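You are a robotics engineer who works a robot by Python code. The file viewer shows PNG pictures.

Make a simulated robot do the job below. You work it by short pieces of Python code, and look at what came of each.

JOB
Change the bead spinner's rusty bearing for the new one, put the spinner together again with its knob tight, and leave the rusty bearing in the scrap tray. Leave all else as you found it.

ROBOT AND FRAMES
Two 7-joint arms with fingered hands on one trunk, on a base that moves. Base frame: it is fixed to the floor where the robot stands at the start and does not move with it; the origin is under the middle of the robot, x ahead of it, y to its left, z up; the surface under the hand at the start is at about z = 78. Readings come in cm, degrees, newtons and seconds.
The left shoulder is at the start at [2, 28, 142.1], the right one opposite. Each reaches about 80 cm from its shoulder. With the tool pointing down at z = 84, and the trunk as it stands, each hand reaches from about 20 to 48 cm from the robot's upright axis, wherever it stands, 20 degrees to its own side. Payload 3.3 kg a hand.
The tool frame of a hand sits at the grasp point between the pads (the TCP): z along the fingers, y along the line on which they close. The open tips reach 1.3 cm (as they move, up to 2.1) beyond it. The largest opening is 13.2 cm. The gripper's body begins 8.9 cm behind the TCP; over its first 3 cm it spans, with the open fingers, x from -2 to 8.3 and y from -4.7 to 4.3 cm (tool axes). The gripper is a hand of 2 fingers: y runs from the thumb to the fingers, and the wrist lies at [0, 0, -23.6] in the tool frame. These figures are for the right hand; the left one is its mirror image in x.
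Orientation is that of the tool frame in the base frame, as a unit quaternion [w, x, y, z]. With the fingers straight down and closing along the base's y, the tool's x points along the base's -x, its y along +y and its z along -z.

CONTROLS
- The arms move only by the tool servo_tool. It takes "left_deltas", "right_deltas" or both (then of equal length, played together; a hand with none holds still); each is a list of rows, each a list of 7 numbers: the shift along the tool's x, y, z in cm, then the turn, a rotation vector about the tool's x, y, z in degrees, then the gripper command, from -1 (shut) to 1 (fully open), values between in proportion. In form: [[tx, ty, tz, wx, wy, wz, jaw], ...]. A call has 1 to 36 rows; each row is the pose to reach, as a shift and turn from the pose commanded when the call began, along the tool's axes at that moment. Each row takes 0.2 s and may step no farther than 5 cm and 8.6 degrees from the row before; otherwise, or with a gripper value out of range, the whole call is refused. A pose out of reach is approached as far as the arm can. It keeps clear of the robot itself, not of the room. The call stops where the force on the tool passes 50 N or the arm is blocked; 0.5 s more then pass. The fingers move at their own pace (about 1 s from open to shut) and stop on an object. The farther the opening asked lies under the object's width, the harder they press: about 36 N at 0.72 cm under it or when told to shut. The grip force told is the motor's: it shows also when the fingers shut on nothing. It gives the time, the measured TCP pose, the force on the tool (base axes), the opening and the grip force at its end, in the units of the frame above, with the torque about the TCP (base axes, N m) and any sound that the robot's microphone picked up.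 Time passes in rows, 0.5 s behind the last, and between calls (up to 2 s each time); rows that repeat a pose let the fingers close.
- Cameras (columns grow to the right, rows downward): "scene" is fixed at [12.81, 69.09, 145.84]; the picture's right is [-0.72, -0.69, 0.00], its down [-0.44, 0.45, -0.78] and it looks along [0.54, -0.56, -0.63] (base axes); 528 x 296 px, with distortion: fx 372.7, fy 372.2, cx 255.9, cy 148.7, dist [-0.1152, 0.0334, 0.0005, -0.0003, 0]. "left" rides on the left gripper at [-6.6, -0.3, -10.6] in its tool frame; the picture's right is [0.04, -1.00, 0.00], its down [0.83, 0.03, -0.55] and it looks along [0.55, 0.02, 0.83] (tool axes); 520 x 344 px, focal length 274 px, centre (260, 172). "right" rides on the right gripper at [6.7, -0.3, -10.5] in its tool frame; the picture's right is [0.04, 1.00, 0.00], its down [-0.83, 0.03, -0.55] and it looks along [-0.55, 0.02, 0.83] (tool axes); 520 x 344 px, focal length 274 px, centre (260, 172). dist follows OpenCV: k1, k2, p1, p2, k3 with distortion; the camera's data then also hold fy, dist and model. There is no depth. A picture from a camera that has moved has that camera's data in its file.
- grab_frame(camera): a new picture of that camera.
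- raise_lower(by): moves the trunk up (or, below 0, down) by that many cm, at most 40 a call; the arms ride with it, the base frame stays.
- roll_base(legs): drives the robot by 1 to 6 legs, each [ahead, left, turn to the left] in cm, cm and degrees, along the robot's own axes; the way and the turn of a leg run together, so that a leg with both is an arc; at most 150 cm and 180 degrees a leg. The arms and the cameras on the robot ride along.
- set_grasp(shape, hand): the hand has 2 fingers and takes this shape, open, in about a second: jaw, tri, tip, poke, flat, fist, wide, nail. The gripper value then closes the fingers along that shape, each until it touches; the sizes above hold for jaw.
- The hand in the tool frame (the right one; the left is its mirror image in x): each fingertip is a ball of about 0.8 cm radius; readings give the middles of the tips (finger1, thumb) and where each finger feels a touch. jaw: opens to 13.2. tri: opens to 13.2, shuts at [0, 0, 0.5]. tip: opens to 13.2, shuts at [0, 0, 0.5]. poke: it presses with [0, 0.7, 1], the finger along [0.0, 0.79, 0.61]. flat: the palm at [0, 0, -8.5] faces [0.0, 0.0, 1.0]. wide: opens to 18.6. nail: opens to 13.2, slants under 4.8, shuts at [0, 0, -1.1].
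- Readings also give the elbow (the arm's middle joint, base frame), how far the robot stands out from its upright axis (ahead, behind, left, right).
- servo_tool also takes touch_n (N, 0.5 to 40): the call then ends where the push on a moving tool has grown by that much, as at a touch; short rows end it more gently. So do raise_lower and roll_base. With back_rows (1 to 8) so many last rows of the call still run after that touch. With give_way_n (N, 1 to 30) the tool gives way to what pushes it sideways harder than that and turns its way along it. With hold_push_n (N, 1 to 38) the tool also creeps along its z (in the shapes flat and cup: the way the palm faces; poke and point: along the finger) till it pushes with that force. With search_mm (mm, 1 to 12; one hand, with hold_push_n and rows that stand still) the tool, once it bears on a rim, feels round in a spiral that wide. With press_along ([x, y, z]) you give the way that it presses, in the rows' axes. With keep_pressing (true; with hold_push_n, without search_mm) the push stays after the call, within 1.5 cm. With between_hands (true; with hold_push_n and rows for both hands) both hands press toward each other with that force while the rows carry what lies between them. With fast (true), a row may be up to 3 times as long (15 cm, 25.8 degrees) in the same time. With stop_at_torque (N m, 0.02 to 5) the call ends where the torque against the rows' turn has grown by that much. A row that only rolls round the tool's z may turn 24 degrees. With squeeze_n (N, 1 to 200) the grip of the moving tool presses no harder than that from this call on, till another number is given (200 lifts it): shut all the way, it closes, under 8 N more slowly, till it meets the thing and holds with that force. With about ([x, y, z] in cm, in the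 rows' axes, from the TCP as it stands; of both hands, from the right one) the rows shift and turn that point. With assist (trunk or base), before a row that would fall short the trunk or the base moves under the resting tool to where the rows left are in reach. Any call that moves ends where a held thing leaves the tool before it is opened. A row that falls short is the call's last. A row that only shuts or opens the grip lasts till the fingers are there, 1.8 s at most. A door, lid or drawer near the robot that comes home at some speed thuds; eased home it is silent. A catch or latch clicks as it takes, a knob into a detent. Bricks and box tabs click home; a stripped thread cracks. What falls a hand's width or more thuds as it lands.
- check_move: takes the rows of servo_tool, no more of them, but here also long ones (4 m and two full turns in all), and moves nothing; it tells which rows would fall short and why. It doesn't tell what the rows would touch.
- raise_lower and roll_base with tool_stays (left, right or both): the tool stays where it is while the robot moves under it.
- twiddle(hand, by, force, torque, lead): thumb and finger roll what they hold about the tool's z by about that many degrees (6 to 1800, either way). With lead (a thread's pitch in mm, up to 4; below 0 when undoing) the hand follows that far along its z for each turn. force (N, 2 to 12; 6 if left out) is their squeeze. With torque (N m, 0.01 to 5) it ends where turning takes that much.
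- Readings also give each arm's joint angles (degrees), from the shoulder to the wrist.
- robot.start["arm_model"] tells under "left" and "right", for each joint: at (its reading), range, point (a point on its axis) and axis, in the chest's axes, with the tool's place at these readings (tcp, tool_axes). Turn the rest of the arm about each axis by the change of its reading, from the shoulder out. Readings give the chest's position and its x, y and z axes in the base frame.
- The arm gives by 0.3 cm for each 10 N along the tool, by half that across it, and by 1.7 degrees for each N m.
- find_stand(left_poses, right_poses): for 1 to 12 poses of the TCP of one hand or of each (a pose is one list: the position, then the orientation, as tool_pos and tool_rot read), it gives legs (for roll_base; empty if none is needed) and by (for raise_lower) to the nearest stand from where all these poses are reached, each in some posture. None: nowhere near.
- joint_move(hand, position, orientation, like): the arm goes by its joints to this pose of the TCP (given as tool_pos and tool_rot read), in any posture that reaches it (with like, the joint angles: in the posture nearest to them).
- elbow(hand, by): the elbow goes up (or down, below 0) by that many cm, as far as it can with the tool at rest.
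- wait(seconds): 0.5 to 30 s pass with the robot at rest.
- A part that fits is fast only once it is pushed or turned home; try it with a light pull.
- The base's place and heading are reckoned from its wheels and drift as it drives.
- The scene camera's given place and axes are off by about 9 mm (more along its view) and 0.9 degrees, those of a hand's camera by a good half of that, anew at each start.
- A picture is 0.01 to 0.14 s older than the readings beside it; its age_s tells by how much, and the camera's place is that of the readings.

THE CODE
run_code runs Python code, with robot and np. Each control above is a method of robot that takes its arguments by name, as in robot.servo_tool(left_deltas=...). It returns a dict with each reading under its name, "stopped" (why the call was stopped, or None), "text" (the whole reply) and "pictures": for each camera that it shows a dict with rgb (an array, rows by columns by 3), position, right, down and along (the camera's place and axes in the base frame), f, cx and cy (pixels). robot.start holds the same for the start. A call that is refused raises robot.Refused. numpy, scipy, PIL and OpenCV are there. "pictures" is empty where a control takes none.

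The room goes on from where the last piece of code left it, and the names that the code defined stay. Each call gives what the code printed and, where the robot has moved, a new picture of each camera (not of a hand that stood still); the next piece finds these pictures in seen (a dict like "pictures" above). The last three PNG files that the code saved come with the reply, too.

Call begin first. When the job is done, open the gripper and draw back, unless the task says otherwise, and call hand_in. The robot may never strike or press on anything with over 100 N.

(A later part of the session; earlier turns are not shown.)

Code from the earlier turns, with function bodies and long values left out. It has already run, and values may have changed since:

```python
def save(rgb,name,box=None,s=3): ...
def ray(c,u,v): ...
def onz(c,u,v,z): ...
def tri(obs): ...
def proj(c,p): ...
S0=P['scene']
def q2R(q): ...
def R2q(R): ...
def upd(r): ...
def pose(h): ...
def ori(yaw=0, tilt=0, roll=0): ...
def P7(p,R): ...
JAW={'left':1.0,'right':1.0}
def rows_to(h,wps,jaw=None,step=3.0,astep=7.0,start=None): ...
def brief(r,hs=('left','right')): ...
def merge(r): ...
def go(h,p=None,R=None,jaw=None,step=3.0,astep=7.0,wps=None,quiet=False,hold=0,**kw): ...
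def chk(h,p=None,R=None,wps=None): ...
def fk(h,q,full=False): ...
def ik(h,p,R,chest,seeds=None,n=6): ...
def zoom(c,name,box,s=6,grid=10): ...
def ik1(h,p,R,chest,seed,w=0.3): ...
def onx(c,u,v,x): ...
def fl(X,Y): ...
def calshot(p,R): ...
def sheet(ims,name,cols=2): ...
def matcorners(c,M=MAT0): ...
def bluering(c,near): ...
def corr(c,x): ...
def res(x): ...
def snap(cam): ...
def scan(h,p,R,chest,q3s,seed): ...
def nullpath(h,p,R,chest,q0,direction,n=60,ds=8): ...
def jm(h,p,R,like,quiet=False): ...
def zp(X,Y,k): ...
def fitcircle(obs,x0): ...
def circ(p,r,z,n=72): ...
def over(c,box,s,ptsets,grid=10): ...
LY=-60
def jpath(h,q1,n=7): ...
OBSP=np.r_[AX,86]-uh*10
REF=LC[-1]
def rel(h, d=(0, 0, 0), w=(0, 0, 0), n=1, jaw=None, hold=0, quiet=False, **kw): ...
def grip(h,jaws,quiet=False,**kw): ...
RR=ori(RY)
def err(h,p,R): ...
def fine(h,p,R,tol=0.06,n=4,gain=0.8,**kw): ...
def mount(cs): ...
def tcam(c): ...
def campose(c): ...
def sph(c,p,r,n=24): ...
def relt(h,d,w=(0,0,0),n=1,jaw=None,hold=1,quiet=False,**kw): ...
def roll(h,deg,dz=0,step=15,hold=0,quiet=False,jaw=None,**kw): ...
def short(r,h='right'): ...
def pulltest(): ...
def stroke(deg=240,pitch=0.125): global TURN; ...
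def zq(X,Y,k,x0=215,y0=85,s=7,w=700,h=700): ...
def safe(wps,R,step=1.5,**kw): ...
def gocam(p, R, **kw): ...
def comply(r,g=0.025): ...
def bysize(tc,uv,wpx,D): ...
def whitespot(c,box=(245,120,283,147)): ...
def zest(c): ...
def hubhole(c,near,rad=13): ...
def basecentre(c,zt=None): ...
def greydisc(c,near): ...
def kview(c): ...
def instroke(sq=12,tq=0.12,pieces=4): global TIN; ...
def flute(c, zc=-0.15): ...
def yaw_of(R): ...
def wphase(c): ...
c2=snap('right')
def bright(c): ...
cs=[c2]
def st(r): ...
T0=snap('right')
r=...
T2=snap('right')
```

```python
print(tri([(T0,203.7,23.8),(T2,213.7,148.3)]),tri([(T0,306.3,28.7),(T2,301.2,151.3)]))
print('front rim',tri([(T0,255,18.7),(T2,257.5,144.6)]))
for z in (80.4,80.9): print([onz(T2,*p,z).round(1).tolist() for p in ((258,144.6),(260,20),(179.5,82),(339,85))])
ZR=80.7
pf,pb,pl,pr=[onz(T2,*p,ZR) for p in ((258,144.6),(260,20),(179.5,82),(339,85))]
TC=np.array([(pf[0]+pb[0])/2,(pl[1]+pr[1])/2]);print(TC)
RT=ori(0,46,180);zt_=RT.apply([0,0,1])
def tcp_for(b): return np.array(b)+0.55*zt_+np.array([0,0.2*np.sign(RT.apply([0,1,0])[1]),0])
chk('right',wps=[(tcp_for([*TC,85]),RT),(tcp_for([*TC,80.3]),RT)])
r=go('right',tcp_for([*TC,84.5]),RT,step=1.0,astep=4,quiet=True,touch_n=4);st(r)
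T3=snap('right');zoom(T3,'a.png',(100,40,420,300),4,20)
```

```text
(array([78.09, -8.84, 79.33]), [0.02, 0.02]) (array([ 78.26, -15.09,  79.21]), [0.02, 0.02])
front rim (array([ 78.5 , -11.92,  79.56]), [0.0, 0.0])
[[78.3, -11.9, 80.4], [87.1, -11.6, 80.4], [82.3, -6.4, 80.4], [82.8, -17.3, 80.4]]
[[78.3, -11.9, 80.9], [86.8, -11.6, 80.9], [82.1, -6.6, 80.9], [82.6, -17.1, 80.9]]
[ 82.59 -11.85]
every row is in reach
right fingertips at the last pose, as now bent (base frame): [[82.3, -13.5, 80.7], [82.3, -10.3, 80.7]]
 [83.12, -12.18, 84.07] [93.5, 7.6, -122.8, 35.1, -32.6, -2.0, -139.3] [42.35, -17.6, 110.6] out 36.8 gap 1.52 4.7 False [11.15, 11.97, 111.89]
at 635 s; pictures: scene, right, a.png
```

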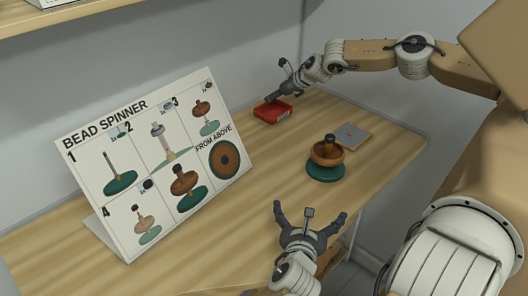

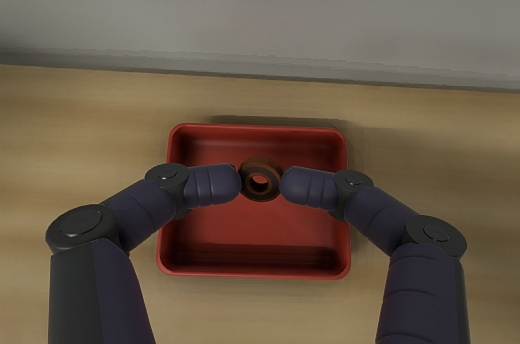

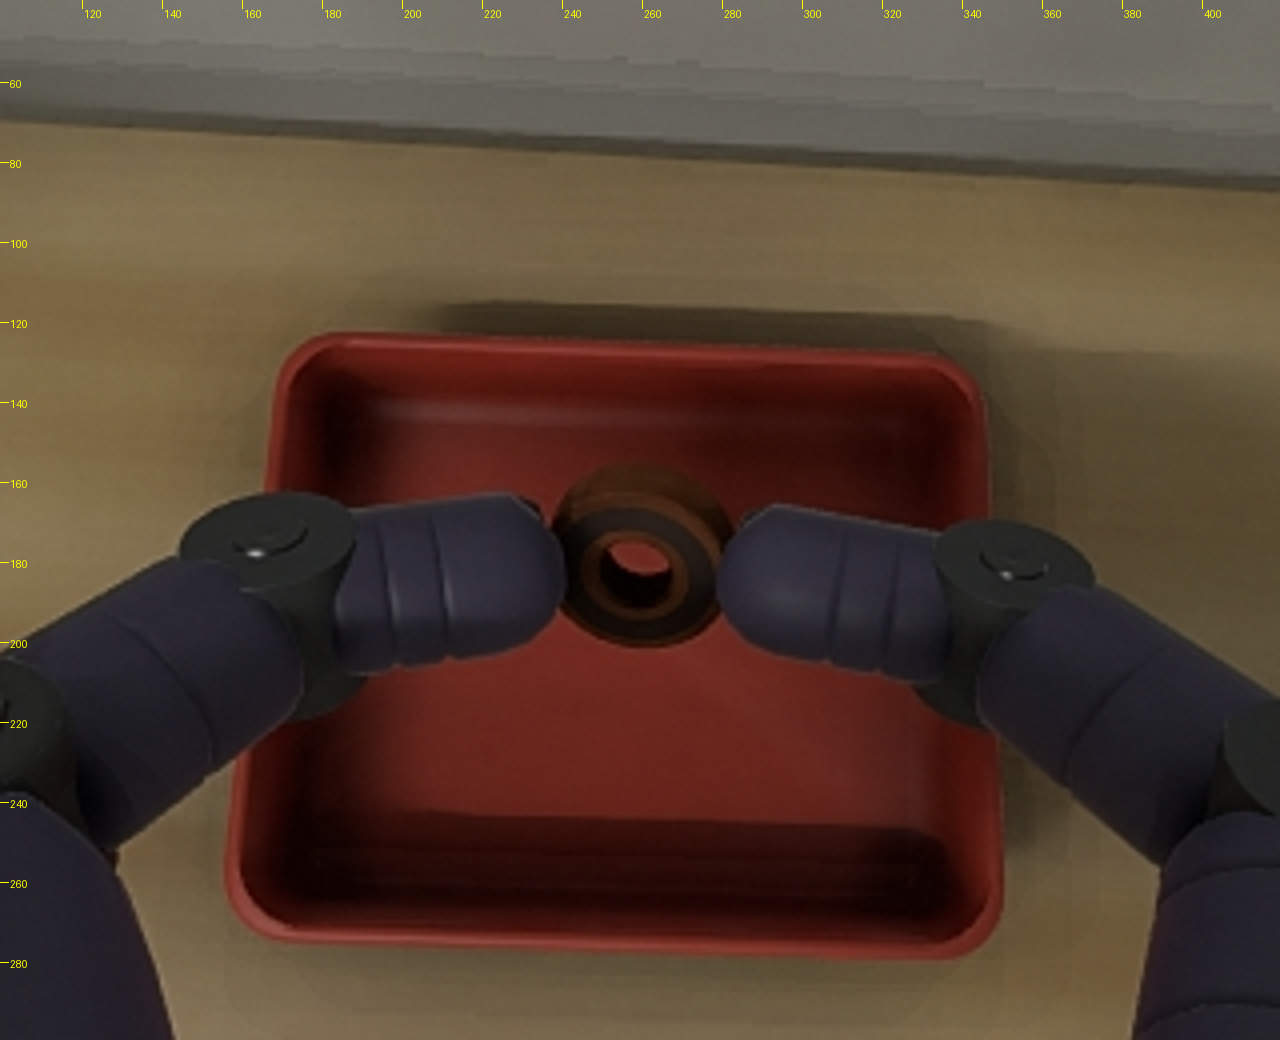

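```python
print('rim',tri([(T2,258,144.8),(T3,252.5,275.3)]),tri([(T2,260,20.3),(T3,259,126.5)]))
r=rel('right',(0,0.15,-3.2),n=8,touch_n=2.5,quiet=True);st(r)
if not r['stopped']:
    r=rel('right',(0,0,-1.0),n=8,touch_n=2.0,quiet=True);st(r)
print(r['right_force'],r.get('right_touch'))
T4=snap('right');zoom(T4,'a.png',(100,40,420,344),3,20)
```

```text
rim (array([ 78.11, -11.99,  81.68]), [0.05, 0.05]) (array([ 86.51, -11.8 ,  81.26]), [0.17, 0.17])
 [83.08, -11.96, 80.95] [88.7, 5.3, -124.0, 29.5, -29.4, -1.2, -139.8] [41.92, -16.64, 107.6] out 35.6 gap 1.52 5.5 False [11.14, 11.95, 111.9]
 [83.11, -11.9, 80.0] [86.6, 3.6, -124.7, 25.4, -28.3, 0.5, -140.1] [41.92, -15.79, 106.95] out 34.7 gap 1.52 4.8 False [11.15, 11.98, 111.89]
[-0.2, -1.6, -0.5] [[-0.26, 0.85, -0.51], [-0.2, -1.25, -0.39]]
at 640 s; pictures: scene, right, a.png
```

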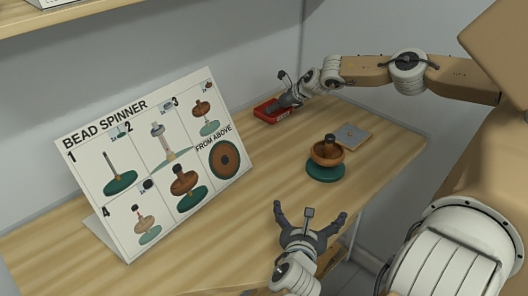

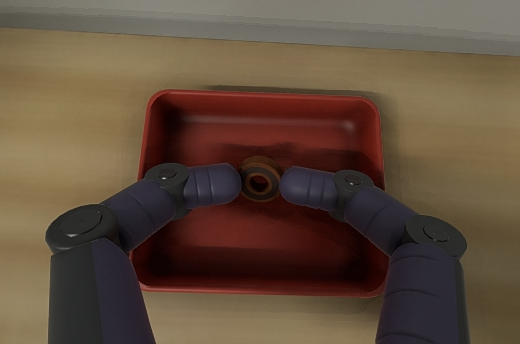

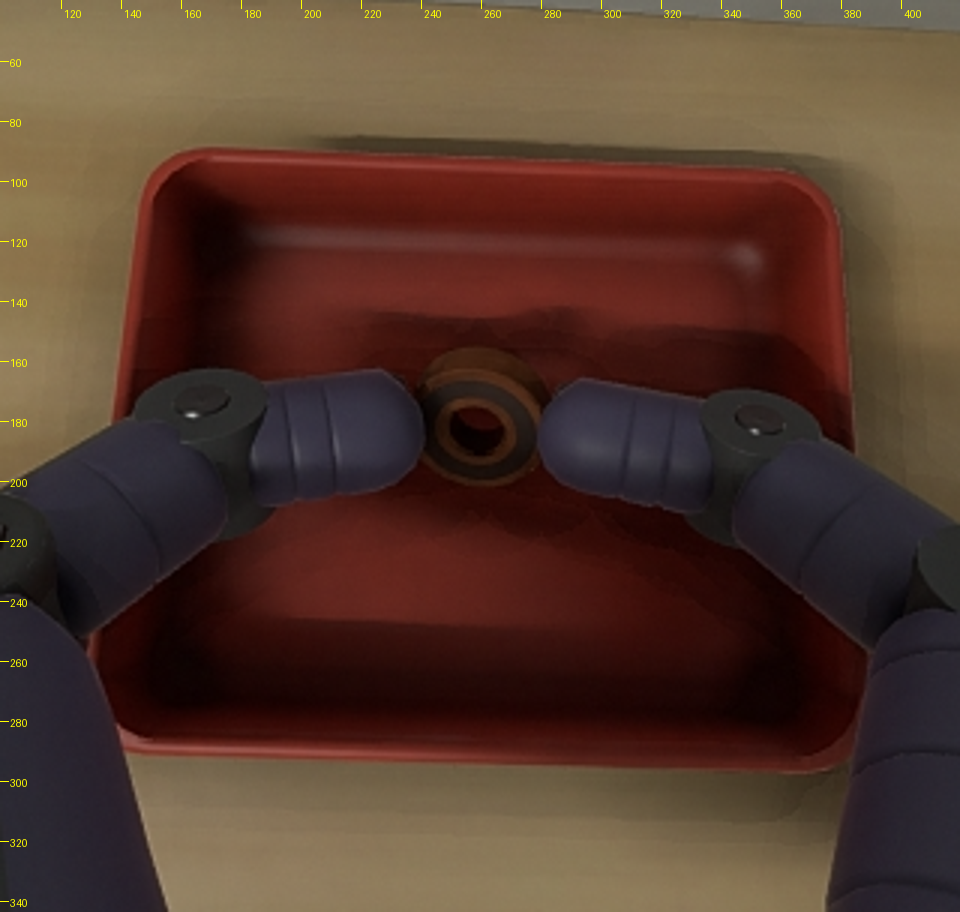

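```python
r=grip('right',[-0.7,-0.65,-0.6,-0.57,-0.57,-0.57])
T5=snap('right')
r=rel('right',(-0.5,0,5),n=6,touch_n=4,hold=3)
T6=snap('right')
sheet([zoom(k,None,(110,60,410,310),3,20) for k in (T5,T6)],'a.png')
```

```text
t 641.9 stopped: None
  right [83.09, -11.89, 79.99] z [0.718, -0.002, -0.696] y [-0.001, -1.0, 0.002] F [0.4, -0.3, -0.1] T [0.01, -0.02, -0.02] gap 2.67 gf 0.1
    q [86.6, 3.6, -124.7, 25.5, -28.3, 0.4, -140.1] elbow [41.68, -15.35, 107.13] tips [[-0.03, 2.1, -1.06], [-0.03, -2.2, -1.07]]
   > right joints allow a turn about the tool's z of: [360.0, -50.0]
t 645.3 stopped: None
  right [82.72, -11.9, 84.88] z [0.718, -0.003, -0.696] y [-0.003, -1.0, 0.001] F [-0.1, 0.7, 0.1] T [-0.01, -0.02, 0.0] gap 2.67 gf 0.1
    q [95.5, 9.6, -122.2, 40.6, -33.7, -4.5, -138.0] elbow [42.18, -18.14, 111.72] tips [[-0.03, 2.1, -1.06], [-0.03, -2.2, -1.07]]
   > right joints allow a turn about the tool's z of: [360.0, -50.0]
at 645 s; pictures: scene, right, a.png
```

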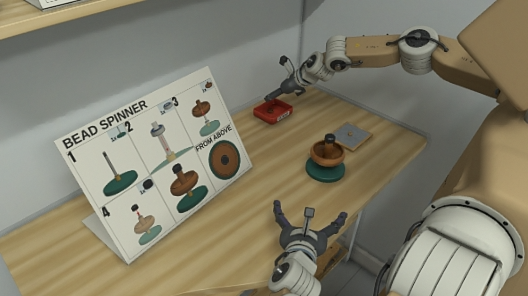

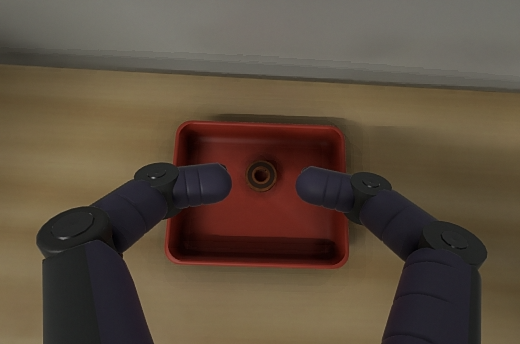

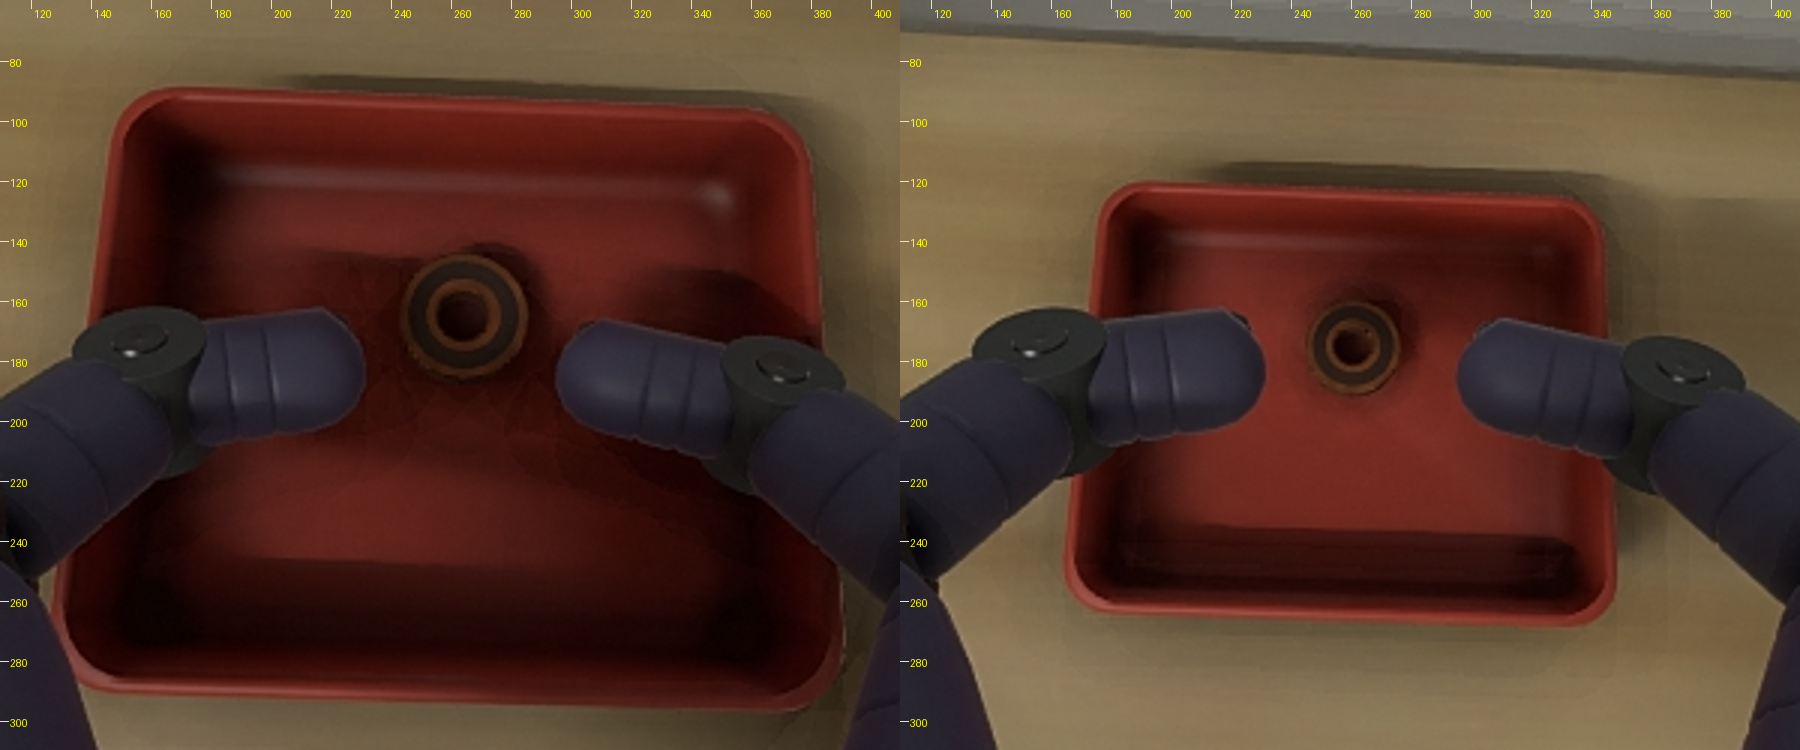

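```python
for p,R in (([74,-11,89],ori(0,35,180)),([66,-9,93],ori(0,20,180))):
    r=go('right',p,R,step=1.5,astep=5,quiet=True,touch_n=6);st(r)
r=merge(robot.raise_lower(by=12,touch_n=8));st(r)
r=go('right',[57,-5,104],ori(0,5,180),step=1.5,astep=5,quiet=True,touch_n=6);st(r)
r=merge(robot.set_grasp(shape='jaw',hand='right'));JAW['right']=1
r=go('left',OBSP+[0,0,0.5],ori(LY,95),touch_n=8,hold=1)
l=snap('left');s=snap('scene')
sheet([zoom(k,None,(180,30,350,250),5,20) for k in (REF,l)],'a.png')
sheet([zoom(k,None,(230,80,400,200),5,20) for k in (S0,s)],'b.png')
```

```text
[73.75, -11.27, 88.99] [108.9, 20.1, -116.5, 70.6, -52.8, -7.0, -127.2] [40.42, -23.61, 118.15] out 43.2 gap 2.67 0.1 False [11.11, 11.95, 111.9]
 [66.07, -8.81, 93.24] [117.2, 16.3, -112.3, 71.8, -71.2, 10.4, -123.6] [39.71, -21.87, 122.33] out 41.0 gap 2.67 0.2 False [11.11, 11.96, 111.9]
 [66.1, -8.81, 105.04] [113.2, 15.0, -109.1, 66.7, -73.8, 9.3, -127.5] [39.32, -21.21, 133.38] out 40.3 gap 2.67 0.0 False [10.51, 11.99, 123.4]
 [56.95, -5.07, 104.14] [119.9, 10.7, -117.9, 78.1, -72.0, 27.8, -113.9] [38.44, -18.92, 136.46] out 38.1 gap 2.67 0.1 False [10.39, 11.94, 123.74]
t 675.5 stopped: None
  left [48.7, 7.43, 86.36] z [0.499, -0.863, 0.082] y [0.865, 0.501, 0.005] F [0.2, 0.1, -0.5] T [0.0, 0.01, 0.02] gap 13.22 gf 0.0
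    q [8.0, 9.8, -38.6, 73.6, -22.7, 25.0, 94.4] elbow [17.97, 43.03, 95.12] tips [[0.04, 7.46, 0.57], [0.02, -7.54, 0.49]]
   > left joints allow a turn about the tool's z of: [340.0, -110.0]
at 676 s; pictures: scene, right, left, a.png, b.png
```

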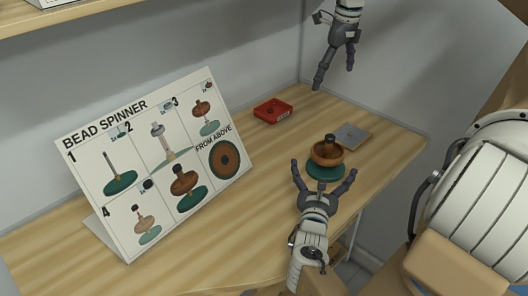

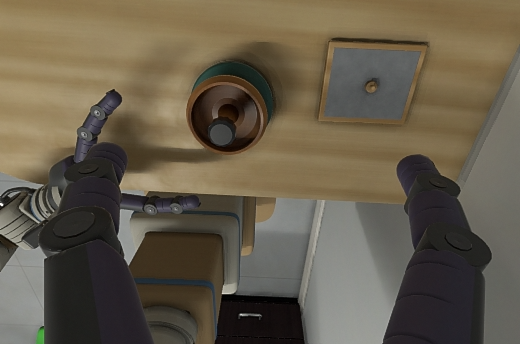

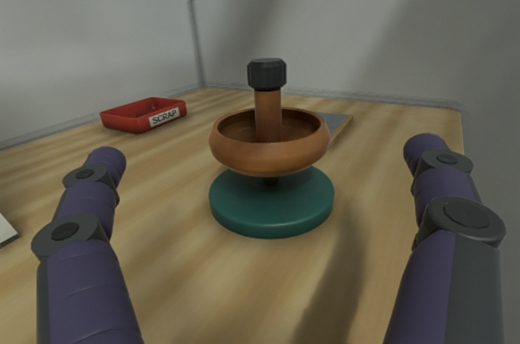

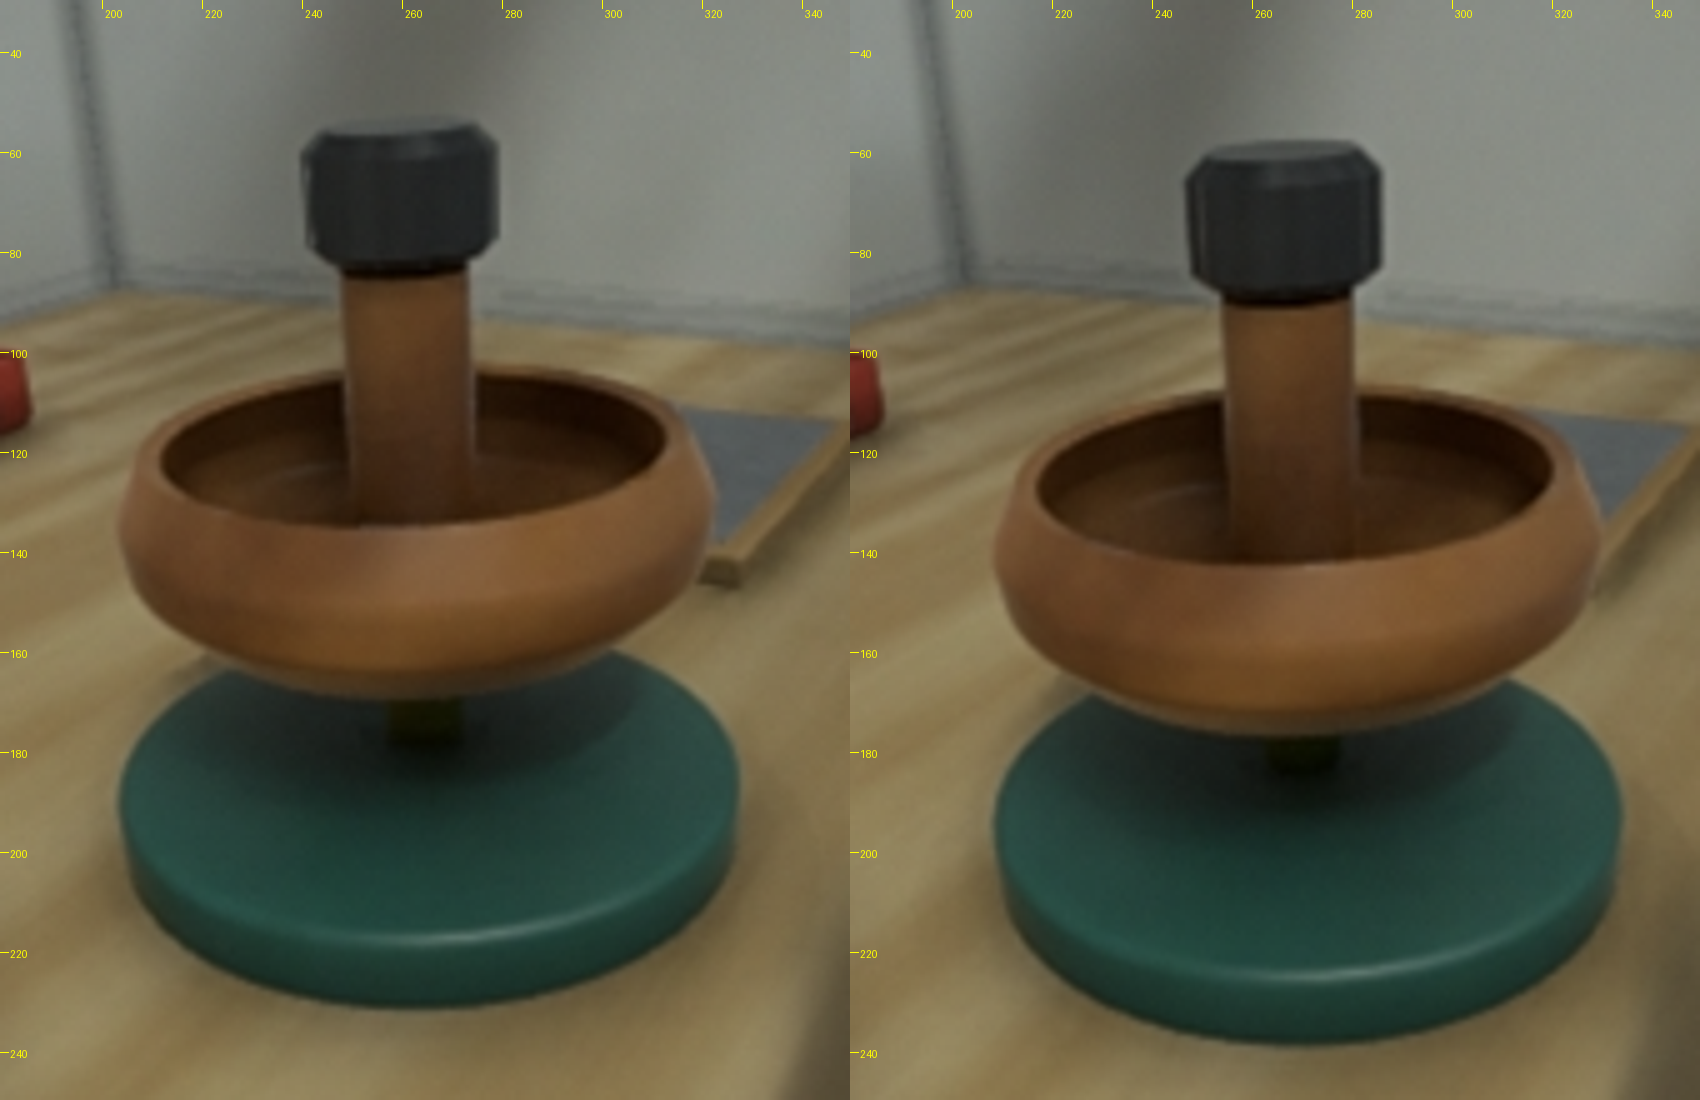

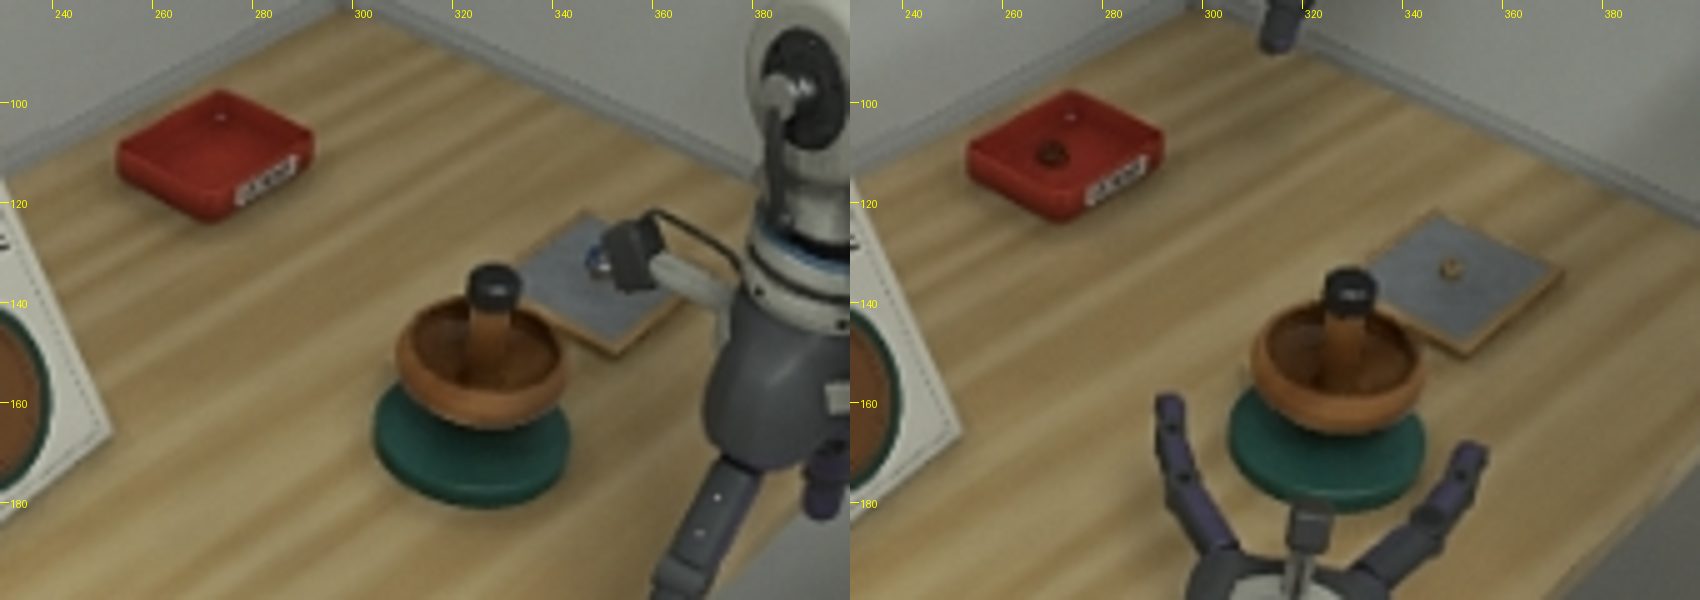

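```python
go('left',[43,20,95],ori(LY,75),touch_n=8,quiet=True)
r=merge(robot.raise_lower(by=8,touch_n=8))
r=merge(robot.roll_base(legs=[[-10,0,0]],touch_n=10));brief(r)
```

```text
t 691.3 stopped: None
  left [32.77, 20.11, 103.06] z [0.488, -0.836, -0.251] y [0.863, 0.505, -0.005] F [-0.2, -0.4, 0.3] T [0.01, 0.0, -0.04] gap 13.22 gf 0.0
    q [-5.9, 39.2, -22.7, 127.7, -31.7, -9.8, 125.7] elbow [1.62, 57.48, 108.36] tips [[0.04, 7.46, 0.57], [0.02, -7.54, 0.49]]
  right [46.84, -4.75, 112.02] z [0.084, 0.002, -0.996] y [0.004, -1.0, -0.002] F [1.1, 0.7, 0.0] T [0.01, 0.0, 0.02] gap 13.15 gf 0.2
    q [116.8, 10.8, -113.4, 75.3, -76.6, 25.2, -116.8] elbow [28.51, -19.03, 143.52] tips [[-0.07, 7.3, 0.53], [0.02, -7.55, 0.52]]
at 691 s; pictures: scene, right, left
```

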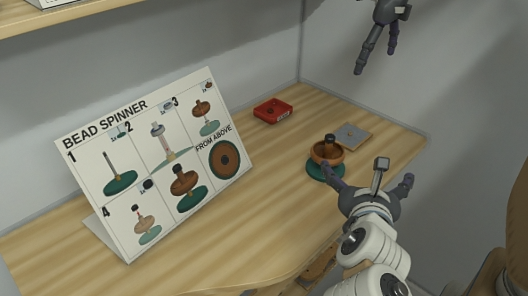

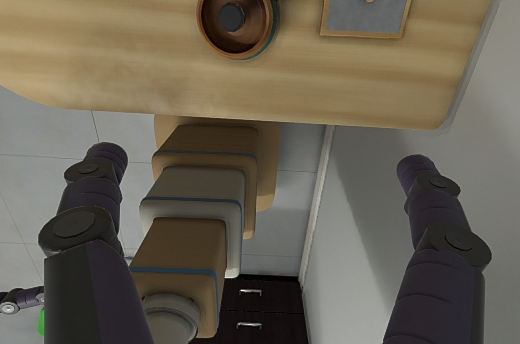

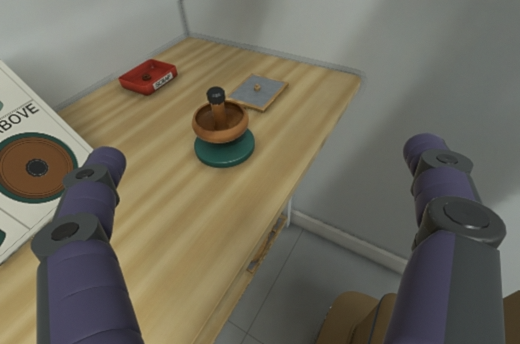

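Request:
hand_in()

```text
Handed in.
```

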